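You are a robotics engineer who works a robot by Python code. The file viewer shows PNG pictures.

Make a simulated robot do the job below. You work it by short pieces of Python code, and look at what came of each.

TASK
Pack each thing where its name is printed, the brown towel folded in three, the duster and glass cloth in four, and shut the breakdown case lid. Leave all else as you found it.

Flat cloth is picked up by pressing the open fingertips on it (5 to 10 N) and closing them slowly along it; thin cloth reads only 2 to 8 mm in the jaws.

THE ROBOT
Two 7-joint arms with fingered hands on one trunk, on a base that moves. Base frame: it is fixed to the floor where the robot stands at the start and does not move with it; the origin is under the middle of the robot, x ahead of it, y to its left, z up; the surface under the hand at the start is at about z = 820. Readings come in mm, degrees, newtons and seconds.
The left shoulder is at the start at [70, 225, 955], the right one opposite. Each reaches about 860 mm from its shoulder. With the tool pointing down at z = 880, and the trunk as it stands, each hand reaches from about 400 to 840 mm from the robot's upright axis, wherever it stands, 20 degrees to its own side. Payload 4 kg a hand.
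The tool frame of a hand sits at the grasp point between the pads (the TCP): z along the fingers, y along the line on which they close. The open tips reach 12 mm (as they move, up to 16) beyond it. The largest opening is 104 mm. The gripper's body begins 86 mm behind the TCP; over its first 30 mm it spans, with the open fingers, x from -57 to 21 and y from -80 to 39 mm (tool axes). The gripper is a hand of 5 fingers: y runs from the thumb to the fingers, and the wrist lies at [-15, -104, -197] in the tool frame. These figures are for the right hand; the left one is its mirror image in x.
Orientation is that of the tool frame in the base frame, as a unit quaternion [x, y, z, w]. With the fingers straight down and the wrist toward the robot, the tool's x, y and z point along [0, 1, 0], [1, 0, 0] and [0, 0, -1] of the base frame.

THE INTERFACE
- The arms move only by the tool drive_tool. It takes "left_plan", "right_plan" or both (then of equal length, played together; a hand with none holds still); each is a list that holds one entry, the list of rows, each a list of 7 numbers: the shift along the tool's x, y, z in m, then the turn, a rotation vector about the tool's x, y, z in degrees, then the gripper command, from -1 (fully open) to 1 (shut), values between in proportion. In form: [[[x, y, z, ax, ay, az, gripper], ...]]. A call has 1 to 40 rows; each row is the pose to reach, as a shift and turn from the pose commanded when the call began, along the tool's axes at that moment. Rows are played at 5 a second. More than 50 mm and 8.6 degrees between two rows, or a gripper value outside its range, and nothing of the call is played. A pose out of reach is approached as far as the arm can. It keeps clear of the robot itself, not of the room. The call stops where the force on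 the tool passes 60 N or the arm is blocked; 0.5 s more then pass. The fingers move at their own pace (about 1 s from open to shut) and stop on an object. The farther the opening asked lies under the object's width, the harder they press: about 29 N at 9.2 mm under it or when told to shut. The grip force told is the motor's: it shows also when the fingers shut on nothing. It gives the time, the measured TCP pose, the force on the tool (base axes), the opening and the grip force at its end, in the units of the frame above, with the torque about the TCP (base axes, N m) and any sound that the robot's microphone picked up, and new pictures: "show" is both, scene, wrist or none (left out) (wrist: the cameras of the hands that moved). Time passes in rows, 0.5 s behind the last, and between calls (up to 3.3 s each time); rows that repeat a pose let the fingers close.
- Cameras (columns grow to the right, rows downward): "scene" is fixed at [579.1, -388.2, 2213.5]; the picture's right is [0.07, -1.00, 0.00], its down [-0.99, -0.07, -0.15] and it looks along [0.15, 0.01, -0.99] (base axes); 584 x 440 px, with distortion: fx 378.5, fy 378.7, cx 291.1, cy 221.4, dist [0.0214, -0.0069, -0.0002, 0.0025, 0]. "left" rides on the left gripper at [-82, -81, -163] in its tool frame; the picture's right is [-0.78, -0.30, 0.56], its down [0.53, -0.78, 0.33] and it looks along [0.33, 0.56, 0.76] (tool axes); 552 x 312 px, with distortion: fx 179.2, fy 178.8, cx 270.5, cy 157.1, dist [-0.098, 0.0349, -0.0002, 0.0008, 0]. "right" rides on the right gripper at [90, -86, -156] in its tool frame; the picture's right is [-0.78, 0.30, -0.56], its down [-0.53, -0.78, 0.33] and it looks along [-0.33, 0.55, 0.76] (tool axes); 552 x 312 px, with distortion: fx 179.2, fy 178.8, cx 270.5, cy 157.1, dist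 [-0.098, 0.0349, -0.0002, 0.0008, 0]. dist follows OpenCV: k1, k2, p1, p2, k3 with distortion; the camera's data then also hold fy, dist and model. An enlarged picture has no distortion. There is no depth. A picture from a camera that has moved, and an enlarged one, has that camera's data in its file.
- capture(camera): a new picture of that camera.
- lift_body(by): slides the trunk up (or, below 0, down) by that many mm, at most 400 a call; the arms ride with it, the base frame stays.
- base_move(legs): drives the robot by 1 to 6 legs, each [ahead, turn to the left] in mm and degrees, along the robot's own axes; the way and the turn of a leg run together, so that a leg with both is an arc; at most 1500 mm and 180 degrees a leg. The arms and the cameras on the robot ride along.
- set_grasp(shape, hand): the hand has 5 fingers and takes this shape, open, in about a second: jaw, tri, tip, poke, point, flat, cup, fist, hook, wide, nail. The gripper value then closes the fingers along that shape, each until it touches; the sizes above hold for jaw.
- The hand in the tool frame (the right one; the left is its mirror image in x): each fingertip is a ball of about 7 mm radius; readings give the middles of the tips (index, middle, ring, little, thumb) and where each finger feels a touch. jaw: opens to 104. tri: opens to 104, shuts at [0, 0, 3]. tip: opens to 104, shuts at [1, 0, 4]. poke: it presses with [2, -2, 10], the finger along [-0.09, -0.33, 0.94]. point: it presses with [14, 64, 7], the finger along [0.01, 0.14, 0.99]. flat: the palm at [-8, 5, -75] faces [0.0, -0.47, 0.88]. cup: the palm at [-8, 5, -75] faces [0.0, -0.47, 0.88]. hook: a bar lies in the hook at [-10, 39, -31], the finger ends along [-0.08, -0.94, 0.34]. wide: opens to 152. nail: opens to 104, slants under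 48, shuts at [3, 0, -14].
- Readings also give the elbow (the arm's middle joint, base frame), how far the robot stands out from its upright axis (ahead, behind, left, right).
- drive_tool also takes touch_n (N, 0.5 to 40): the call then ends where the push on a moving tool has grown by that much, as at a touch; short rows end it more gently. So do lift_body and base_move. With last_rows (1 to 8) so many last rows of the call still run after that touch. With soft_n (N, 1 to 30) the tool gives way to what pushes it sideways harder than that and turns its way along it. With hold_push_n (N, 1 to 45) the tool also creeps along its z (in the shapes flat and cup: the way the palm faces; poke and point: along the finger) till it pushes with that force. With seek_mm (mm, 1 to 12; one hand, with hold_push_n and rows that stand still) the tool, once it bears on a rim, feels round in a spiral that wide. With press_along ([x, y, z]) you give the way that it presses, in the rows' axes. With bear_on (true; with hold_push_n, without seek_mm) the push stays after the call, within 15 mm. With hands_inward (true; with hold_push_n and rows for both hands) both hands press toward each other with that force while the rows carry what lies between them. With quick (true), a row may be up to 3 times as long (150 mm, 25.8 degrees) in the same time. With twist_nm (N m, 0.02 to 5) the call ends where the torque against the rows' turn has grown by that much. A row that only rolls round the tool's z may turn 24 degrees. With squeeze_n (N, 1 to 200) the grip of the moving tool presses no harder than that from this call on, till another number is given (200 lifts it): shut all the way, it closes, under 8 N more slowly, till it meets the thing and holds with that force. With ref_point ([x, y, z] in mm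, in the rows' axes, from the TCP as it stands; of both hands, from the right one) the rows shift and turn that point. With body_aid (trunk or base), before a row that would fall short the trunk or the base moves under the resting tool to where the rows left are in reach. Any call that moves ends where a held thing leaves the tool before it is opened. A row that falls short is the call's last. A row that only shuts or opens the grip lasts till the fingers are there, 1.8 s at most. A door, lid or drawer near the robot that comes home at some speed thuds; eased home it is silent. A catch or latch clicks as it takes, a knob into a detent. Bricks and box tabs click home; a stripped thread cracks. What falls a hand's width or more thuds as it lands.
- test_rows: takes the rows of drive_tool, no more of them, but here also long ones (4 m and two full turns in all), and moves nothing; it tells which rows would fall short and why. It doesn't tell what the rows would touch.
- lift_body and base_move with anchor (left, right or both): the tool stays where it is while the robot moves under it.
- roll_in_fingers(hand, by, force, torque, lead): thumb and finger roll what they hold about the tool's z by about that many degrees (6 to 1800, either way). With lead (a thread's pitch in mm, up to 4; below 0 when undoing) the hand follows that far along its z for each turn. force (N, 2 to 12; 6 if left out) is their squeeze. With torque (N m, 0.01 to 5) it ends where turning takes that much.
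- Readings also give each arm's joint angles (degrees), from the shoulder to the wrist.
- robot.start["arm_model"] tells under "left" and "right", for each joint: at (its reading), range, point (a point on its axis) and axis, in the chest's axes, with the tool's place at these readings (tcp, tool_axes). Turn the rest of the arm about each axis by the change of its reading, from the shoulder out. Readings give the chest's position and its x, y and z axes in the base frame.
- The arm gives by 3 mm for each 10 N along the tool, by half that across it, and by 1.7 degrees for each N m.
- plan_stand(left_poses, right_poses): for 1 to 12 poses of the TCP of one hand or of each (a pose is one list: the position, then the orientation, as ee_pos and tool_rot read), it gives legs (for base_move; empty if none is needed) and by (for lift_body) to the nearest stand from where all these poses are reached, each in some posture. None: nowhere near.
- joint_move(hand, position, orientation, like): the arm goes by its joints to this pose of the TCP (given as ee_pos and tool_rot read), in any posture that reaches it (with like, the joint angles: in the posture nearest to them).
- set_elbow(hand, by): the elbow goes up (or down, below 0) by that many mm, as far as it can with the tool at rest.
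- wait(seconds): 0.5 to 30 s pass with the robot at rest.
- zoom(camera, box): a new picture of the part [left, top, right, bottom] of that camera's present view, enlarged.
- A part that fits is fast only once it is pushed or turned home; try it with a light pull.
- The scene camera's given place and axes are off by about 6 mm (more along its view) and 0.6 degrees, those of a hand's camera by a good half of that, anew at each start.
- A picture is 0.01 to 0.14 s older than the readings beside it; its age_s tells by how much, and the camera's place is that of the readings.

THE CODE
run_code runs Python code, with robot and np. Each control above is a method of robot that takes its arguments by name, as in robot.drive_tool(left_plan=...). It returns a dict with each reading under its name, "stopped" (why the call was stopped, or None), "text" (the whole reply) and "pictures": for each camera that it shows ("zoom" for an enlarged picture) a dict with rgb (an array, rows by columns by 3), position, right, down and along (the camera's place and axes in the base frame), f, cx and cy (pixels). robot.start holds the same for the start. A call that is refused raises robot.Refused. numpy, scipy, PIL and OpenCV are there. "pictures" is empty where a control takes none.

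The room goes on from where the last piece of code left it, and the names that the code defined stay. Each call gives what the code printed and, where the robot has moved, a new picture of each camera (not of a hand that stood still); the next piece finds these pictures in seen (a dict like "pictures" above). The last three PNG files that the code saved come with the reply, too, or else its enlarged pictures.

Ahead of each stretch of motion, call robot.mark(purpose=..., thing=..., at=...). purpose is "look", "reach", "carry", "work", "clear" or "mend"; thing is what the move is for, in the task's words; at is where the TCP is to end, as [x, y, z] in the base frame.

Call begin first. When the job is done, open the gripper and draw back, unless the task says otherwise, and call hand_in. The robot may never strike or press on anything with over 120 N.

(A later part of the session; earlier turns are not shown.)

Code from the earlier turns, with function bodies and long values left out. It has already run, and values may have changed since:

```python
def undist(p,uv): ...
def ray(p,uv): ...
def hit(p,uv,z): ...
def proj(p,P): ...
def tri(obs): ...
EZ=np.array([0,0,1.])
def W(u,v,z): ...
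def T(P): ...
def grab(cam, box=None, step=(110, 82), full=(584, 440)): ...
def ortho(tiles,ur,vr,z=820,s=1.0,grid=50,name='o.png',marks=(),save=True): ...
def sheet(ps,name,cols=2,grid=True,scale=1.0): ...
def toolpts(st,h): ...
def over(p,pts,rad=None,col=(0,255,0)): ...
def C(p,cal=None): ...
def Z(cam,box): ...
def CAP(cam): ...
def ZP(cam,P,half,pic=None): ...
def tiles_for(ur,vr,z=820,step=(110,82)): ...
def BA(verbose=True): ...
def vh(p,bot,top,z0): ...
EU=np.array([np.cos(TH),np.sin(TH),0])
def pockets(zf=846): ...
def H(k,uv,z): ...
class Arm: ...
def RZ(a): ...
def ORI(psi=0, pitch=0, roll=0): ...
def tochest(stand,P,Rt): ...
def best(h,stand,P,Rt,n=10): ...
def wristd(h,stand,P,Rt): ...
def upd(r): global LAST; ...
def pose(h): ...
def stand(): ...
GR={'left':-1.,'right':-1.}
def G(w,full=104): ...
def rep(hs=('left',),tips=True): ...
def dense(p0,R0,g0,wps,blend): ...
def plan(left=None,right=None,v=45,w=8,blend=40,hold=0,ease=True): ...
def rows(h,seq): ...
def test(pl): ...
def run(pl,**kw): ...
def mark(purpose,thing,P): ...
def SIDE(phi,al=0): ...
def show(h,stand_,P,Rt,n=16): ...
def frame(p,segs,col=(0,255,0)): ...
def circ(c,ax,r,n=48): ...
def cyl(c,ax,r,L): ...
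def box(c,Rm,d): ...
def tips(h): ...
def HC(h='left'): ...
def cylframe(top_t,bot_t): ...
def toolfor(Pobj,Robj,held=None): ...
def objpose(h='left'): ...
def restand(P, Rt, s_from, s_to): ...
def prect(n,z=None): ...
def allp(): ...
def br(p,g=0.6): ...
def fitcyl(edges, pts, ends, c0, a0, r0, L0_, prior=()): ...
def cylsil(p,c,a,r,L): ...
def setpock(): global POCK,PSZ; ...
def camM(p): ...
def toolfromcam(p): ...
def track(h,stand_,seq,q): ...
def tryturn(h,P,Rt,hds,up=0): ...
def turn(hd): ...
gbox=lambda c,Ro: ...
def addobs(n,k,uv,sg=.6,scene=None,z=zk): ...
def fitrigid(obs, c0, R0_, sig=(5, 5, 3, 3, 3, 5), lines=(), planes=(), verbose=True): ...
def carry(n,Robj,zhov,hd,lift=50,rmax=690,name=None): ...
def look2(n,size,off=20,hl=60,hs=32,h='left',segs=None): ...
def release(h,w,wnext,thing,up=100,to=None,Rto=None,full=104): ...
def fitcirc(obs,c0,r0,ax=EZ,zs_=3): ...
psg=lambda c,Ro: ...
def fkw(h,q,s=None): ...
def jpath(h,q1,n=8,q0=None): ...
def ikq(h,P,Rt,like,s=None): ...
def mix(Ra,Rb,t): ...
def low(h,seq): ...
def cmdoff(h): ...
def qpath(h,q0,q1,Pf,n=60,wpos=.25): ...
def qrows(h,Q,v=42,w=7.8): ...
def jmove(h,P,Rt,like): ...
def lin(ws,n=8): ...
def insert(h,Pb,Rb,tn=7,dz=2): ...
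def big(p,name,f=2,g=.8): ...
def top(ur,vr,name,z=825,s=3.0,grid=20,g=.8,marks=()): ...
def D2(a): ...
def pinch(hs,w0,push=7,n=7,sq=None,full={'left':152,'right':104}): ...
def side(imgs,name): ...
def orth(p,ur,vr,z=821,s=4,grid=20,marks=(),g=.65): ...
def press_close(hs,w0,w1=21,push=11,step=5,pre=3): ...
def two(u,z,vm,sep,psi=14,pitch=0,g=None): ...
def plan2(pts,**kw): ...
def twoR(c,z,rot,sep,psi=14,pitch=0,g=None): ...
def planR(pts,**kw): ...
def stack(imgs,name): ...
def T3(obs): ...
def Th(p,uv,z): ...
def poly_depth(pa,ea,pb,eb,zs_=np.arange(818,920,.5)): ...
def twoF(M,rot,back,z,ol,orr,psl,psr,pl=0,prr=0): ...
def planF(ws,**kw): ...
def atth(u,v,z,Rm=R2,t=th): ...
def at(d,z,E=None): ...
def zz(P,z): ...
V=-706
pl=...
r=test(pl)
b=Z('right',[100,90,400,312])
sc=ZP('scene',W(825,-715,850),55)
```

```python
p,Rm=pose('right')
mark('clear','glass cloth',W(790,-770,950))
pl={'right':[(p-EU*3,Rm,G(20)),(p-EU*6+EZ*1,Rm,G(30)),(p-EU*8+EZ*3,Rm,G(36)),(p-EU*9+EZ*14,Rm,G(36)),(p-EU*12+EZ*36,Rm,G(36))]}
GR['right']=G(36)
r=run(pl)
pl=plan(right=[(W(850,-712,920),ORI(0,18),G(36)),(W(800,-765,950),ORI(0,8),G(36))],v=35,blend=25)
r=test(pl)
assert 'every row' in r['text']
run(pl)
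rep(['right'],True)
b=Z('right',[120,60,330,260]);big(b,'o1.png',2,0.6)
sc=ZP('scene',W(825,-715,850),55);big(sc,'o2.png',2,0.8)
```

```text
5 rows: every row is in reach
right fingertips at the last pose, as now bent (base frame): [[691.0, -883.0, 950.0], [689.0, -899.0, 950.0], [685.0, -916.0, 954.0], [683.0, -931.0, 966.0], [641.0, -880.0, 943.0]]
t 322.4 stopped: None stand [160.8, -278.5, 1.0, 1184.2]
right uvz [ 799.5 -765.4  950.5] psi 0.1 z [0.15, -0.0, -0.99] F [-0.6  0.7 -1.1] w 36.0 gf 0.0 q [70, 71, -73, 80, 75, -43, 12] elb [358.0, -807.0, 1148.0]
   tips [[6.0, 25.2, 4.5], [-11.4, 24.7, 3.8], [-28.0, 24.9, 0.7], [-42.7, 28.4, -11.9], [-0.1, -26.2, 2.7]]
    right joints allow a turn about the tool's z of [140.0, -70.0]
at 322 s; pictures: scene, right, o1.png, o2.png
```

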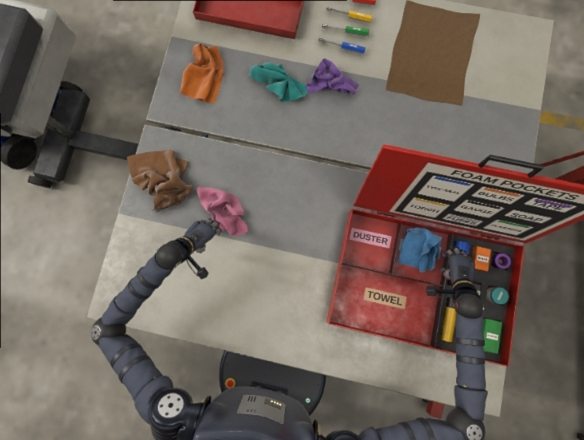

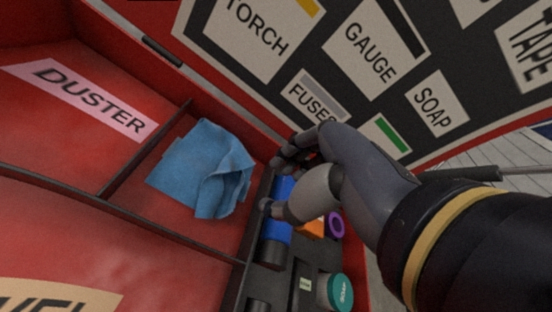

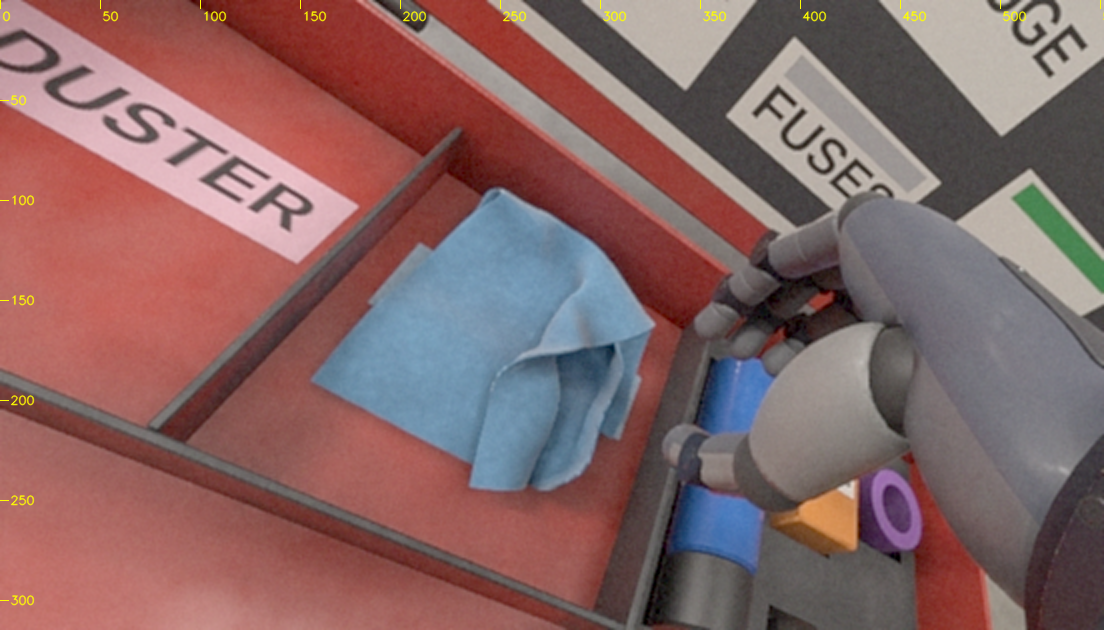

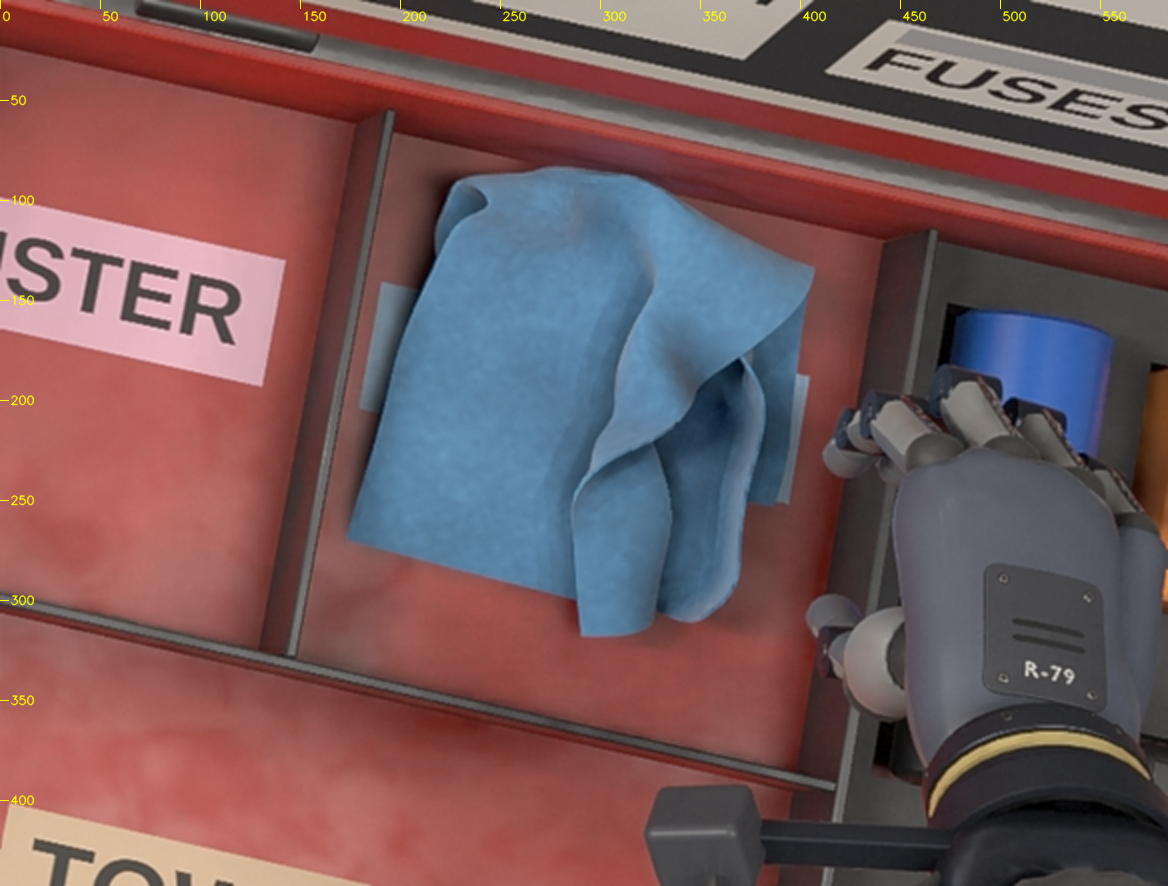

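```python
b=Z('right',[185,135,265,225]);big(b,'o1.png',2,0.6)
top((730,930),(-820,-610),'o2.png',z=832,s=5)
sc=ZP('scene',W(825,-745,835),25);big(sc,'o3.png',2,0.7)
```

```text
at 322 s; pictures: o1.png, o2.png, o3.png
```

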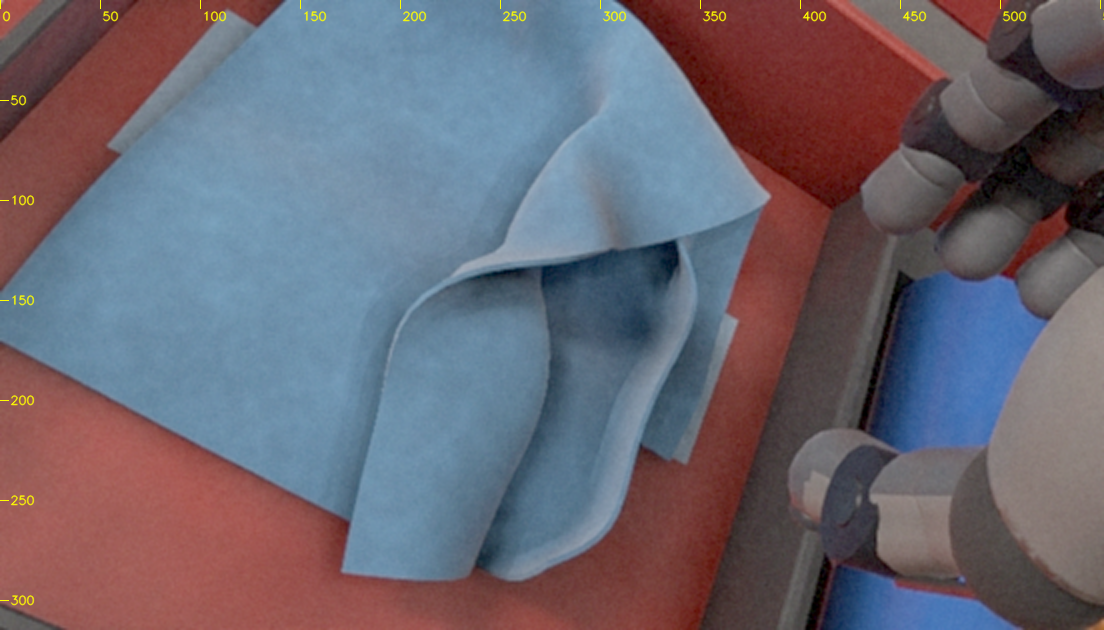

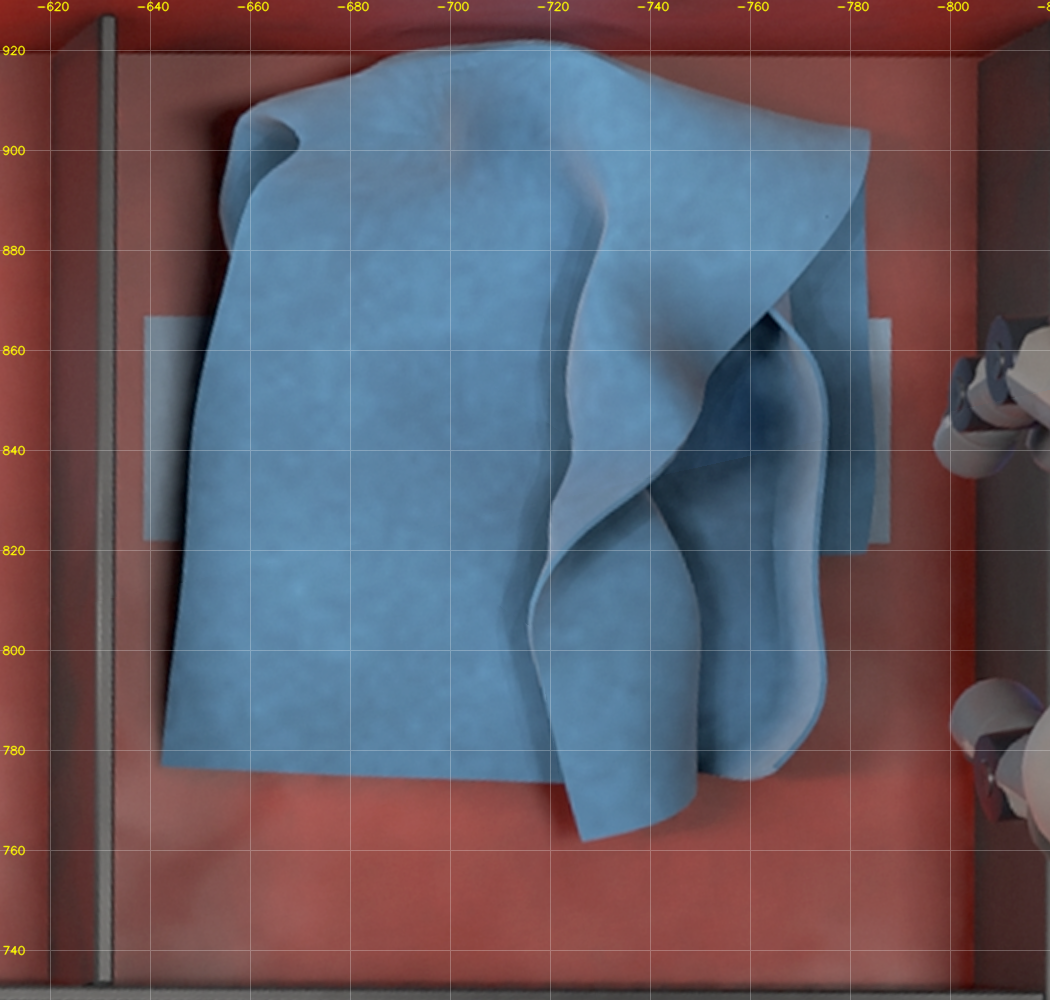

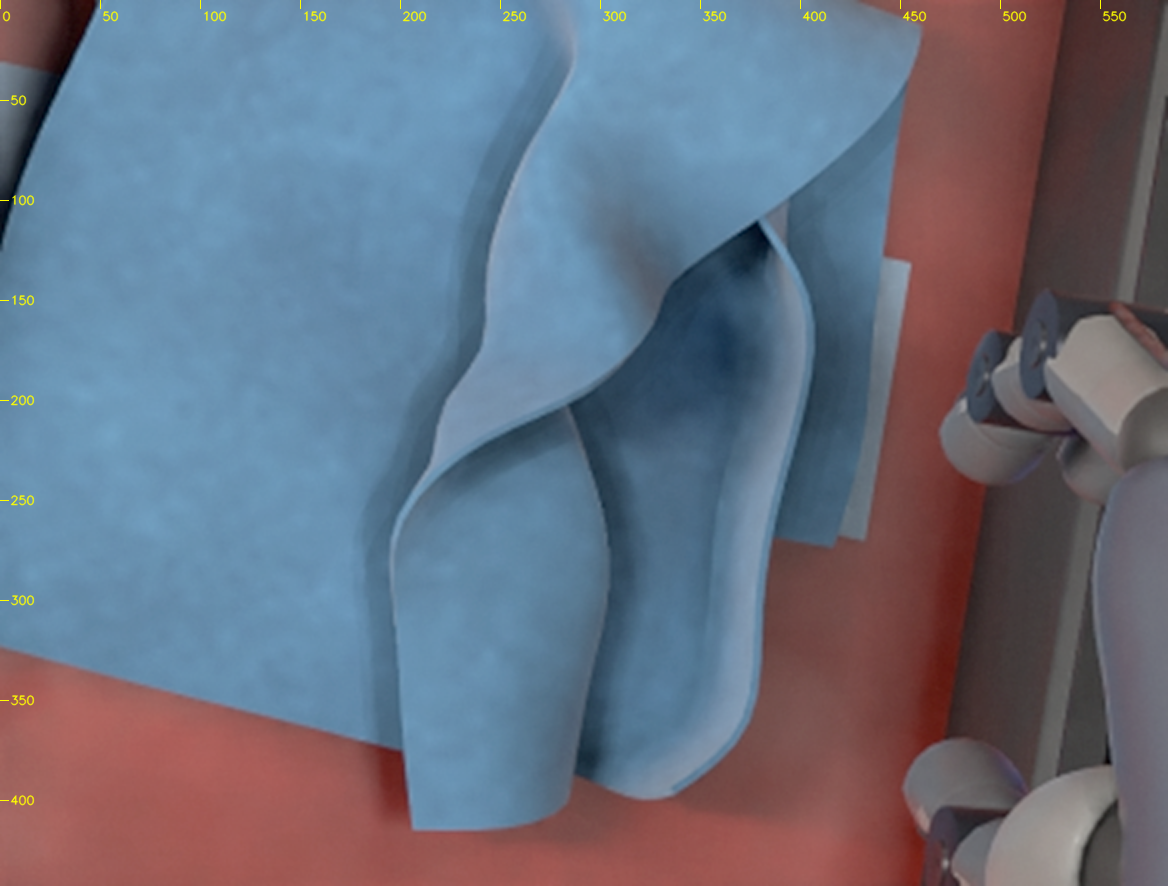

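```python
sc=ZP('scene',W(825,35,835),42);big(sc,'o1.png',2,0.8)
top((720,930),(-110,180),'o2.png',z=830,s=4)
a=Z('left',[215,110,335,215]);big(a,'o3.png',2,0.7)
```

```text
at 322 s; pictures: o1.png, o2.png, o3.png
```

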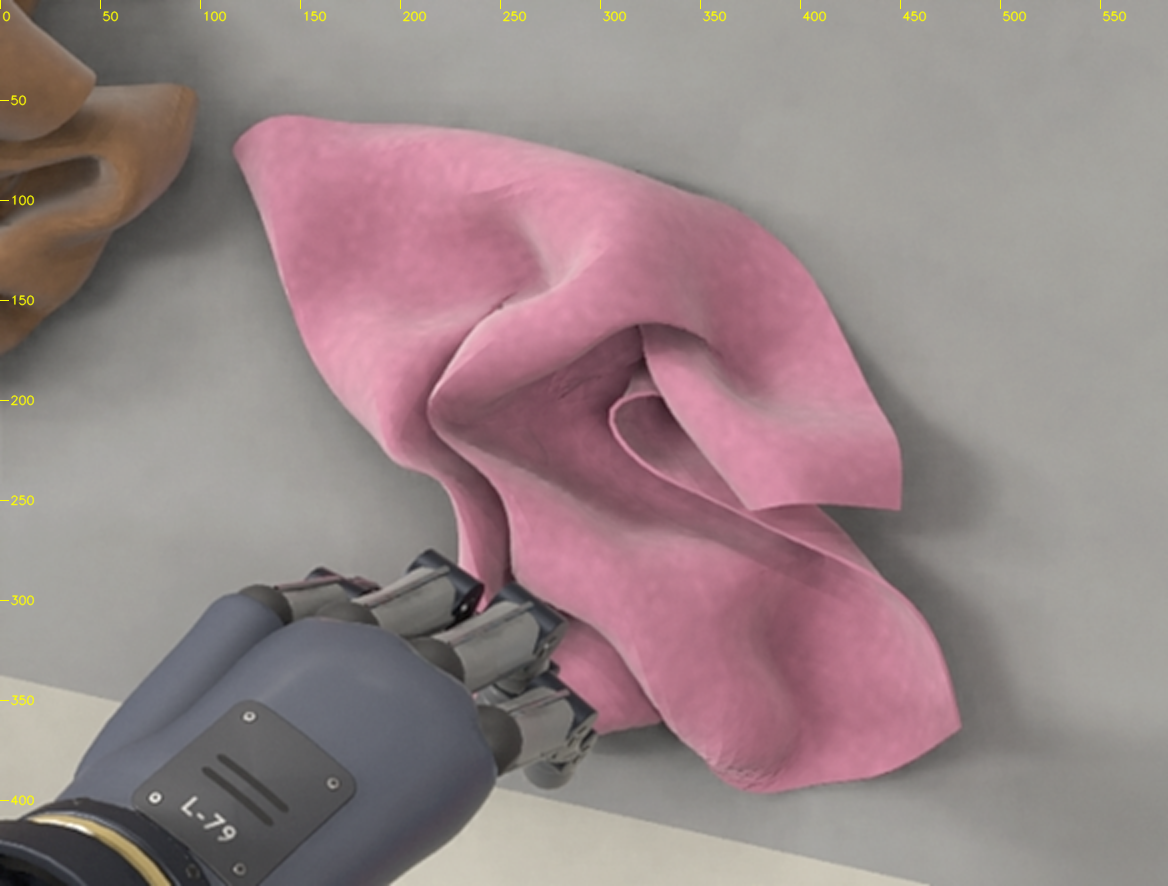

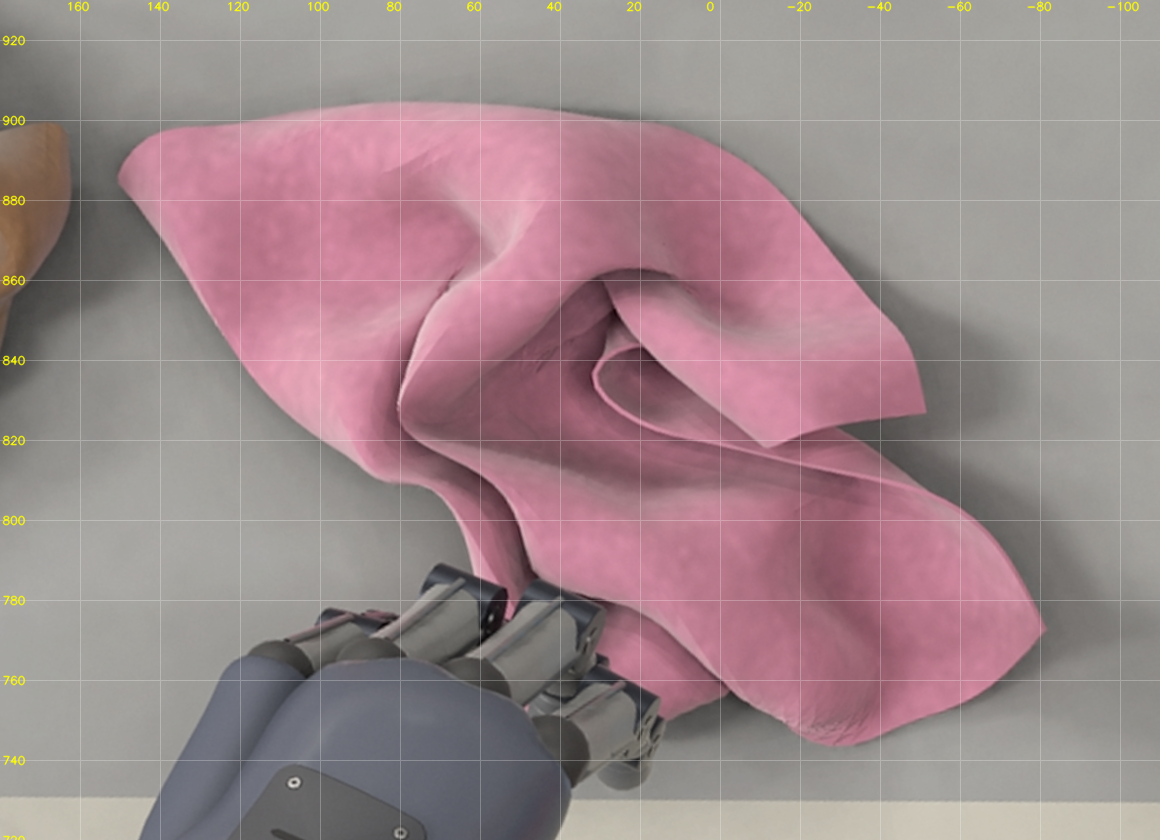

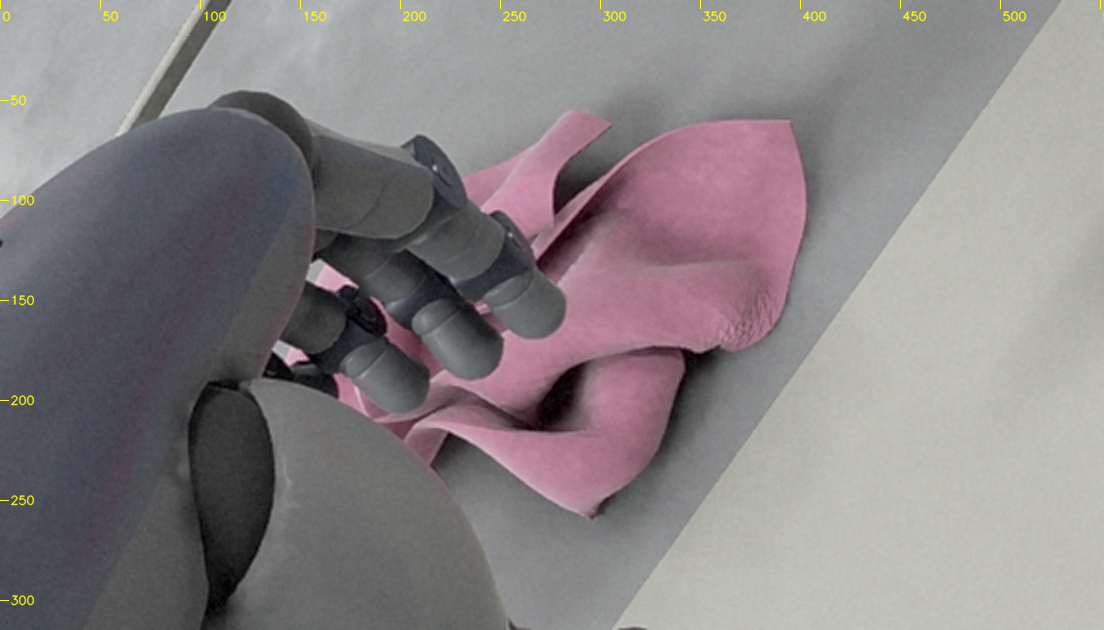

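```python
print('B',T3([(sc,(450,254)),(a,(305,63))]))
print('B edge',T3([(sc,(374,255)),(a,(276,112))]))
print('B other',T3([(sc,(447,215)),(a,(287,56))]))
print('C',T3([(sc,(480,363)),(a,(395,61))]))
eb=[(395,61),(370,61),(345,63),(325,70),(305,85),(285,103),(268,120)]
ea=[(480,363),(472,330),(460,307),(440,288),(410,272),(375,255),(345,238)]
poly_depth(sc,ea,a,eb,np.arange(818,880,.5))
eb=[(395,61),(401,85),(403,105),(398,135),(388,160),(372,173)]
ea=[(480,363),(460,376),(440,386),(410,392),(380,396)]
poly_depth(sc,ea,a,eb,np.arange(818,880,.5))
print('D',Th(a,(295,257),823))
```

```text
B (array([826. , -53. , 841.5]), array([0.6, 0.6]))
B edge (array([815.3, -15.1, 851.4]), array([0.6, 0.6]))
B other (array([845.6, -48.6, 839.7]), array([2.1, 2.1]))
C (array([772.4, -82.2, 836.4]), array([0.1, 0.1]))
(480, 363) [772.3 -82.2 836.5] 0.2
(472, 330) [788.7 -74.  837. ] 0.1
(460, 307) [798.9 -65.5 841.5] 0.2
(440, 288) [806.  -53.5 846.5] 0.1
(410, 272) [810.6 -36.3 849.5] 0.2
(375, 255) [815.3 -16.2 851. ] 0.2
(345, 238) [820.8   1.7 851. ] 13.6
(480, 363) [772.3 -82.2 836.5] 0.2
(460, 376) [764.1 -71.9 826.5] 0.1
(440, 386) [756.8 -62.2 824. ] 0.1
(410, 392) [750.5 -46.5 820. ] 0.0
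(380, 396) [744.5 -31.9 824. ] 0.1
D [758.3  55.7 823. ]
at 322 s; pictures: none, as the robot has not moved
```

```python
mark('reach','duster',W(834,-35,846))
pl=plan(right=[(W(740,-600,975),ORI(25,12),G(50)),(W(720,-420,950),ORI(52,25),G(50))],v=45,blend=50)
r=test(pl)
assert 'every row' in r['text']
run(pl)
turn(18)
print(stand())
rep(['left','right'],False)
RB=ORI(75,30);dB=D2(75)
PB=W(834,-35,846.5)
pl=plan(right=[(PB-dB*60+EZ*40,RB,G(50)),(PB-dB*34,RB,G(50))],v=[40,22],blend=20)
r=test(pl)
assert 'every row' in r['text']
run(pl)
rep(['right'],True)
b=Z('right',[200,60,380,240]);big(b,'o1.png',2,0.7)
sc=ZP('scene',W(825,0,835),42);big(sc,'o2.png',2,0.8)
pl_=HC('left');big(pl_,'o3.png',2,0.7)
```

```text
10 rows: every row is in reach
right fingertips at the last pose, as now bent (base frame): [[657.0, -510.0, 958.0], [668.0, -522.0, 958.0], [679.0, -536.0, 961.0], [687.0, -549.0, 973.0], [627.0, -546.0, 937.0]]
(np.float64(160.80148724021333), np.float64(-277.76488565212037), np.float64(17.90981141569641), np.float64(1184.8))
t 326.5 stopped: None stand [160.8, -277.8, 17.9, 1184.8]
left uvz [589.9 164.9 955.2] psi -8.3 z [-0.05, 0.01, -1.0] F [ 1.5 -0.9  1.3] w 59.2 gf 0.1 q [45, 57, -36, 107, 66, -76, 8] elb [212.0, 260.0, 1064.0]
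right uvz [ 737.  -250.2  951. ] psi 68.7 z [0.15, 0.4, -0.91] F [-0.  -0.4  0.9] w 49.9 gf 0.1 q [64, 62, -76, 109, 87, -24, -13] elb [534.0, -691.0, 1115.0]
9 rows: every row is in reach
right fingertips at the last pose, as now bent (base frame): [[810.0, -171.0, 859.0], [826.0, -178.0, 859.0], [840.0, -187.0, 863.0], [852.0, -197.0, 874.0], [792.0, -225.0, 827.0]]
t 329.0 stopped: None stand [160.6, -278.3, 17.9, 1184.8]
right uvz [825.  -68.5 847.5] psi 75.2 z [0.13, 0.48, -0.87] F [-1.2  0.   1.2] w 49.3 gf 0.1 q [56, 20, -64, 57, 111, -29, -61] elb [580.0, -478.0, 1015.0]
   tips [[5.9, 32.1, 4.9], [-10.5, 32.8, 4.2], [-27.9, 32.4, -0.3], [-43.4, 33.1, -11.8], [-0.3, -32.0, 2.8]]
    right_touch [None, None, None, None, [3.4, -34.7, 11.7]]
    right joints allow a turn about the tool's z of [10.0, -40.0]
at 329 s; pictures: scene, right, left, o1.png, o2.png, o3.png
```

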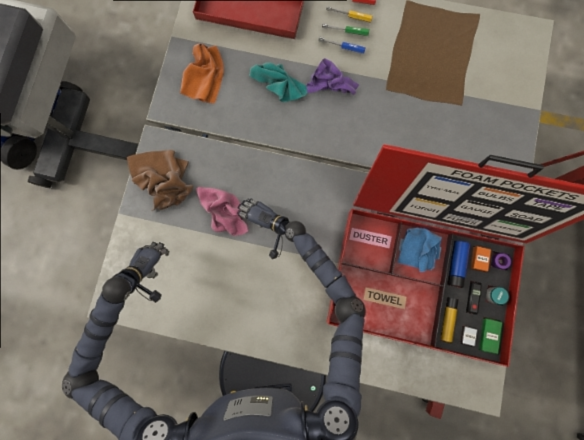

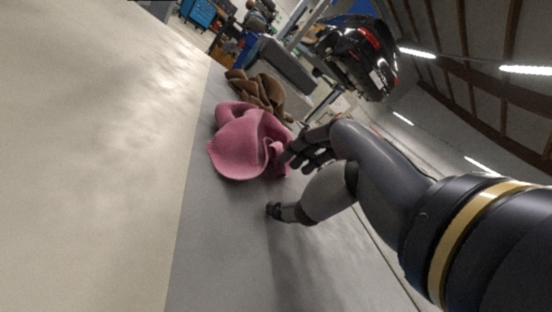

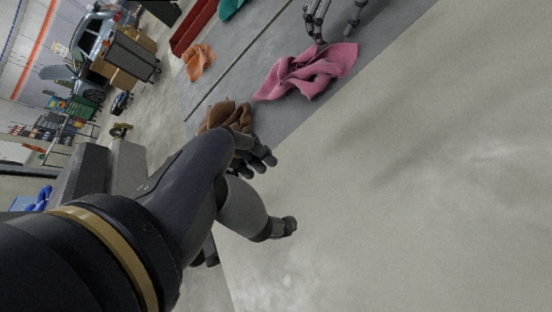

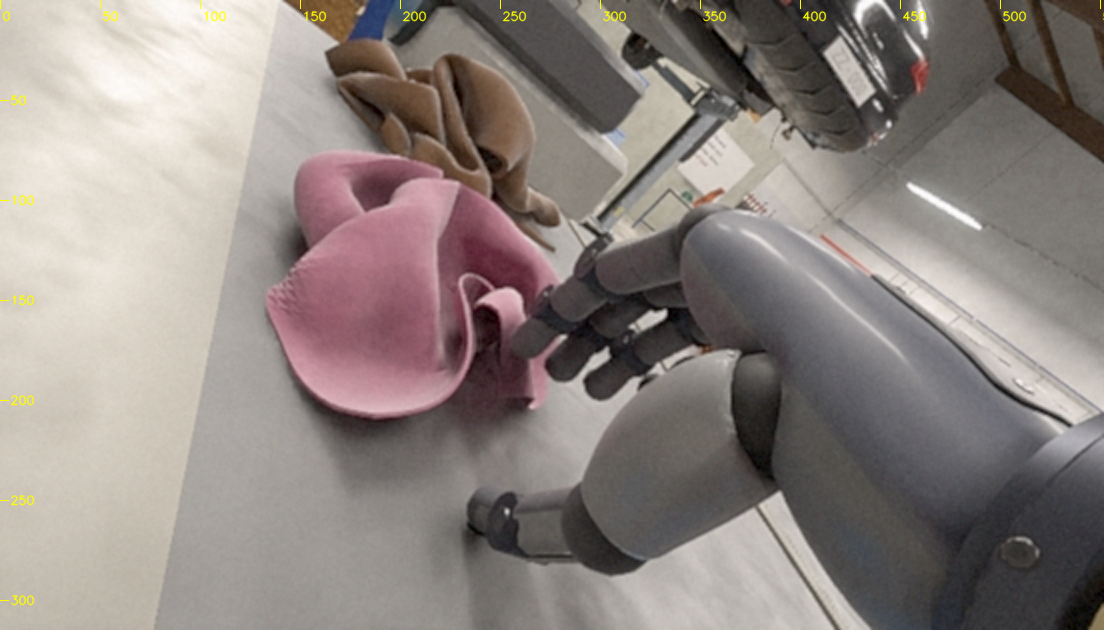

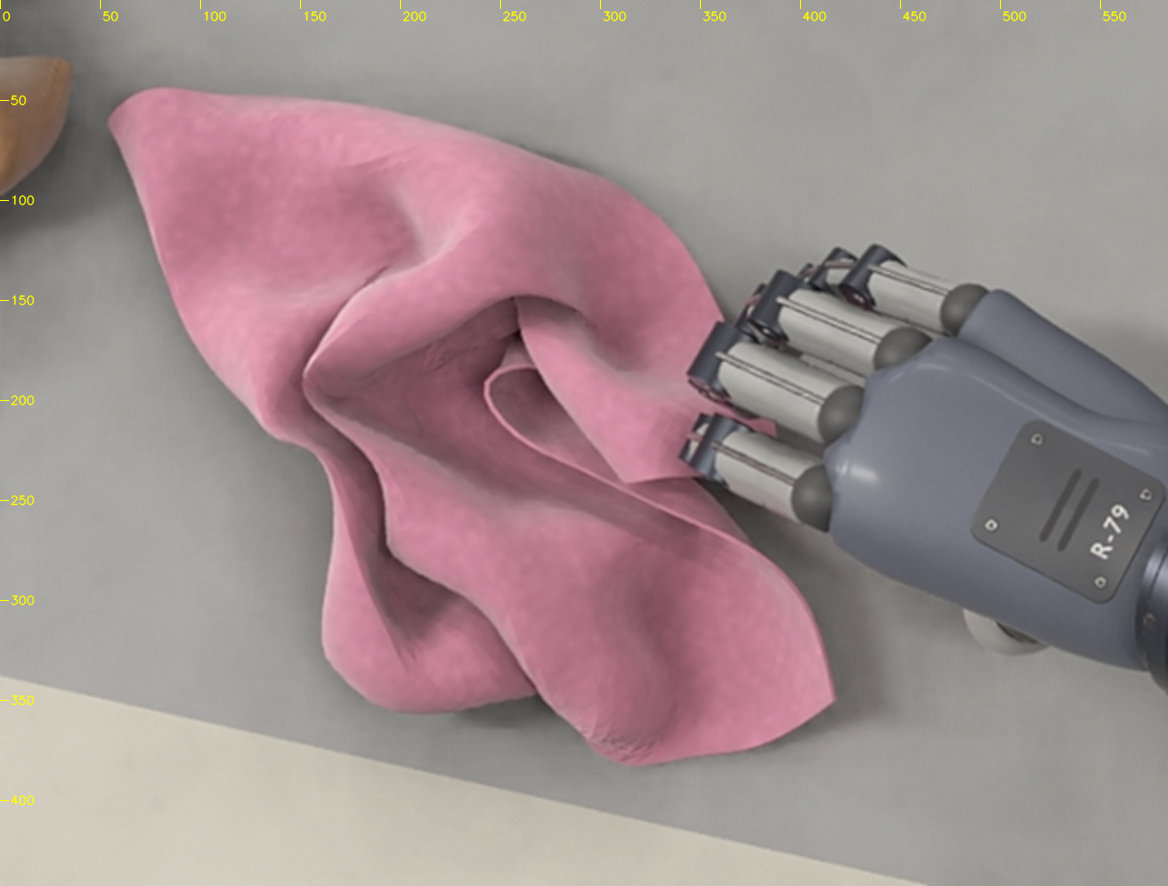

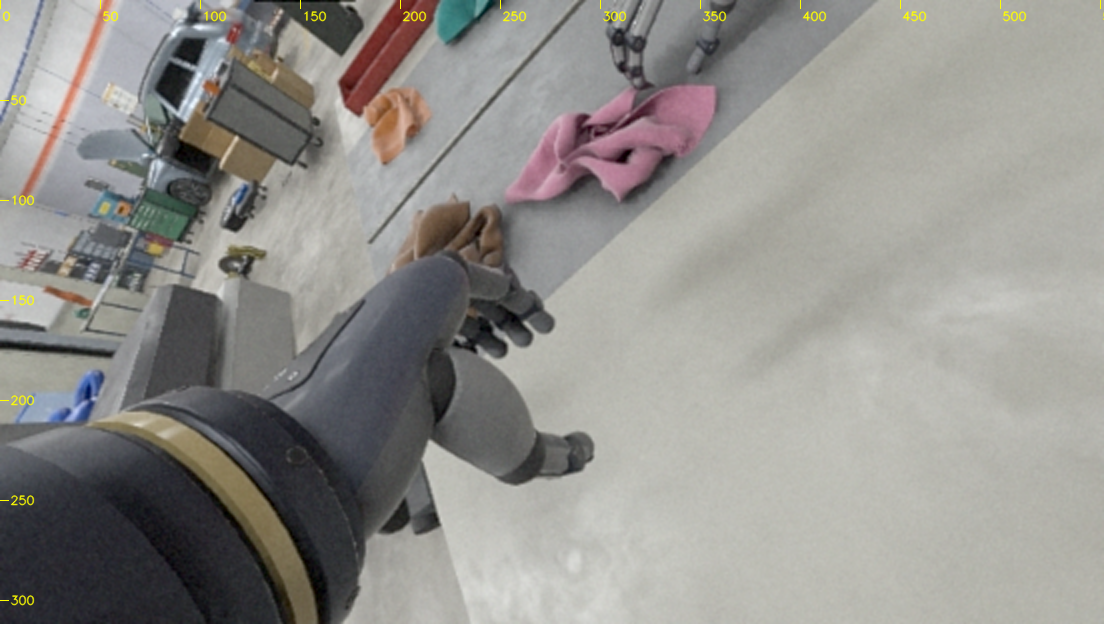

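```python
PB=W(835,-33,849)
pl=plan(right=[(PB-dB*16,RB,G(50)),(PB,RB,G(48))],v=14,blend=5)
pl['right']+=[(PB-EZ*1,RB,G(36)),(PB-EZ*2,RB,G(22)),(PB-EZ*2,RB,G(10)),(PB-EZ*2,RB,1.0),(PB-EZ*2,RB,1.0),(PB+EZ*6-dB*3,RB,1.0),(PB+EZ*20-dB*10,RB,1.0),(PB+EZ*30-dB*18,RB,1.0)]
r=test(pl)
assert 'every row' in r['text']
run(pl,squeeze_n=12)
rep(['right'],True)
b=Z('right',[200,80,380,240]);big(b,'o1.png',2,0.7)
a=Z('left',[260,0,380,110]);big(a,'o2.png',2,0.7)
top((720,930),(-110,180),'o3.png',z=830,s=4)
```

```text
12 rows: every row is in reach
right fingertips at the last pose, as now bent (base frame): [[818.0, -154.0, 891.0], [834.0, -161.0, 891.0], [849.0, -170.0, 894.0], [860.0, -180.0, 905.0], [801.0, -208.0, 859.0]]
t 332.1 stopped: None stand [160.9, -278.3, 17.9, 1184.8]
right uvz [830.4 -50.5 878.3] psi 75.0 z [0.13, 0.48, -0.86] F [ 0.5 -0.2 -1.2] w 10.8 gf 11.9 q [60, 18, -65, 57, 107, -30, -55] elb [589.0, -467.0, 1031.0]
   tips [[5.9, 10.9, 3.2], [-10.2, 9.6, 2.1], [-27.3, 8.9, 2.0], [-43.1, 10.5, -11.7], [1.2, -3.3, 0.4]]
    right joints allow a turn about the tool's z of [0.0, -30.0]
at 336 s; pictures: scene, right, o1.png, o2.png, o3.png
```

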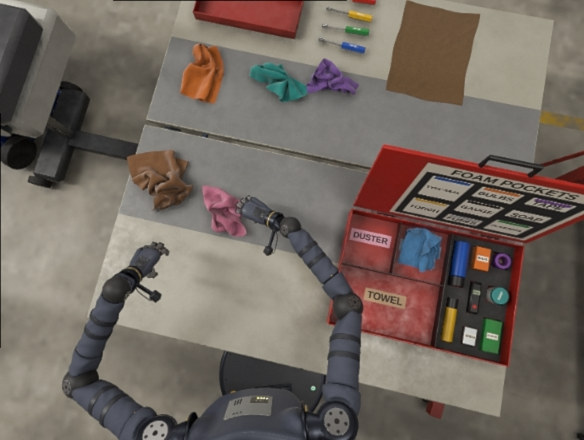

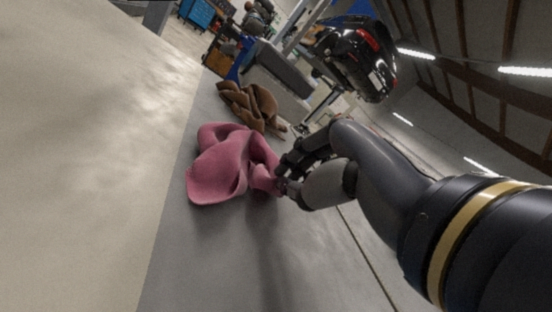

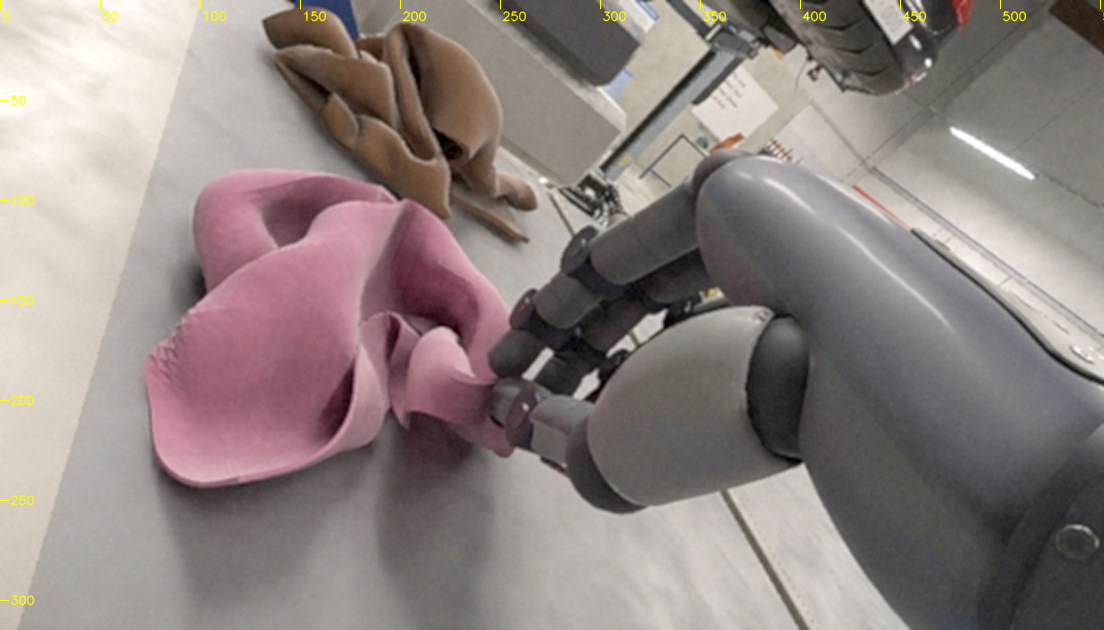

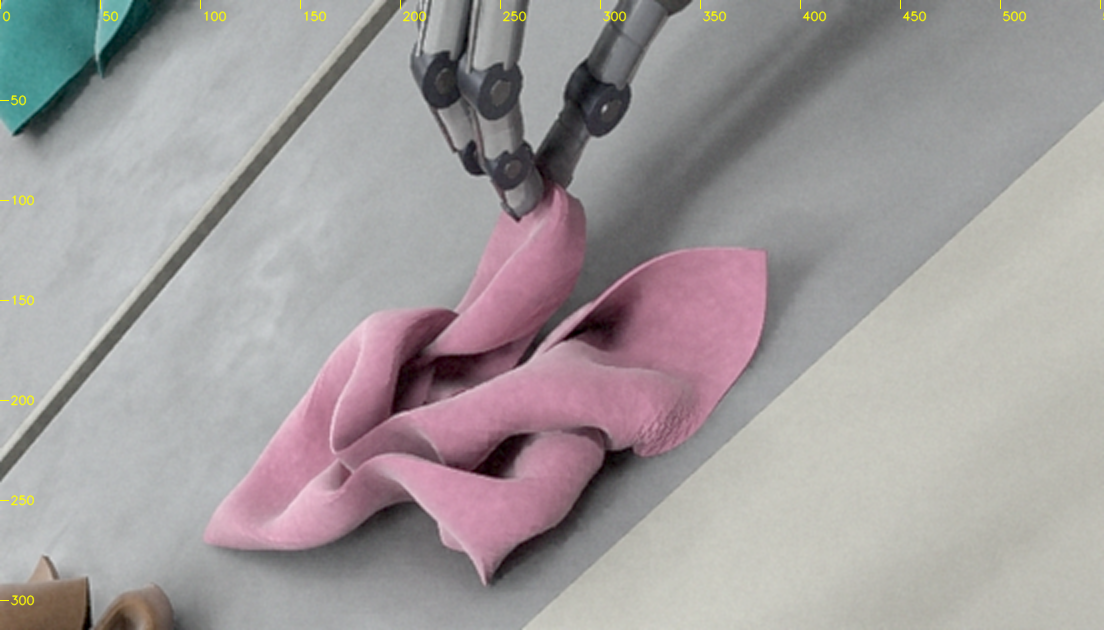

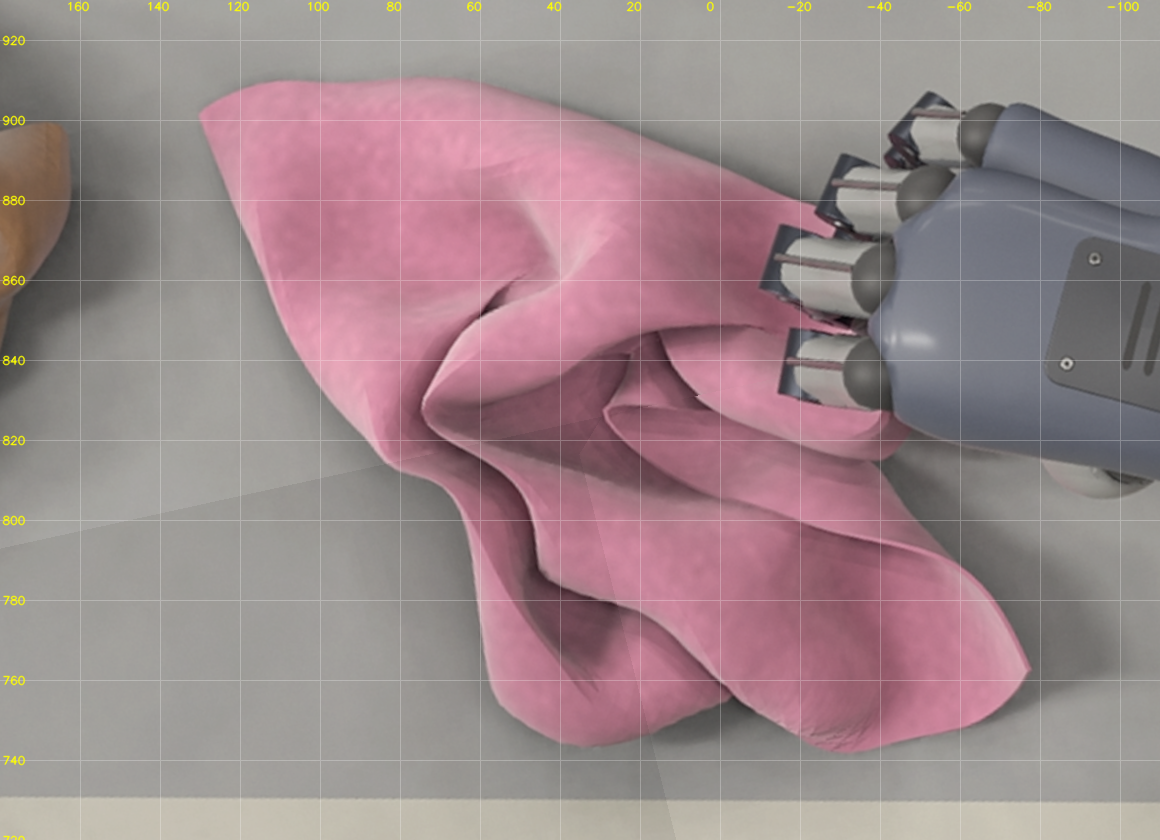

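```python
b=Z('right',[250,160,310,215]);big(b,'o1.png',2,0.6)
mark('work','duster',W(745,-175,1060))
pl=plan(right=[(W(805,-85,960),ORI(62,22),None),(W(745,-175,1060),ORI(35,10),None)],v=30,blend=40)
r=test(pl)
assert 'every row' in r['text']
run(pl)
rep(['right'],True)
pl_=HC('left');big(pl_,'o2.png',2,0.7)
b=Z('right',[150,40,400,280]);big(b,'o3.png',2,0.7)
```

```text
10 rows: every row is in reach
right fingertips at the last pose, as now bent (base frame): [[715.0, -282.0, 1059.0], [719.0, -299.0, 1059.0], [724.0, -316.0, 1060.0], [731.0, -329.0, 1073.0], [706.0, -294.0, 1061.0]]
t 343.2 stopped: None stand [160.8, -278.2, 17.9, 1185.1]
right uvz [ 745.1 -174.5 1059.8] psi 35.0 z [0.14, 0.1, -0.98] F [-0.8  0.5  0.4] w 8.1 gf 11.9 q [89, 39, -80, 109, 54, -71, 57] elb [611.0, -571.0, 1185.0]
   tips [[5.9, 10.9, 3.2], [-11.2, 7.3, 1.5], [-28.7, 5.6, 1.2], [-42.7, 7.8, -11.8], [-0.8, -2.1, -0.6]]
    right joints allow a turn about the tool's z of [140.0, -190.0]
at 345 s; pictures: scene, right, o1.png, o2.png, o3.png
```

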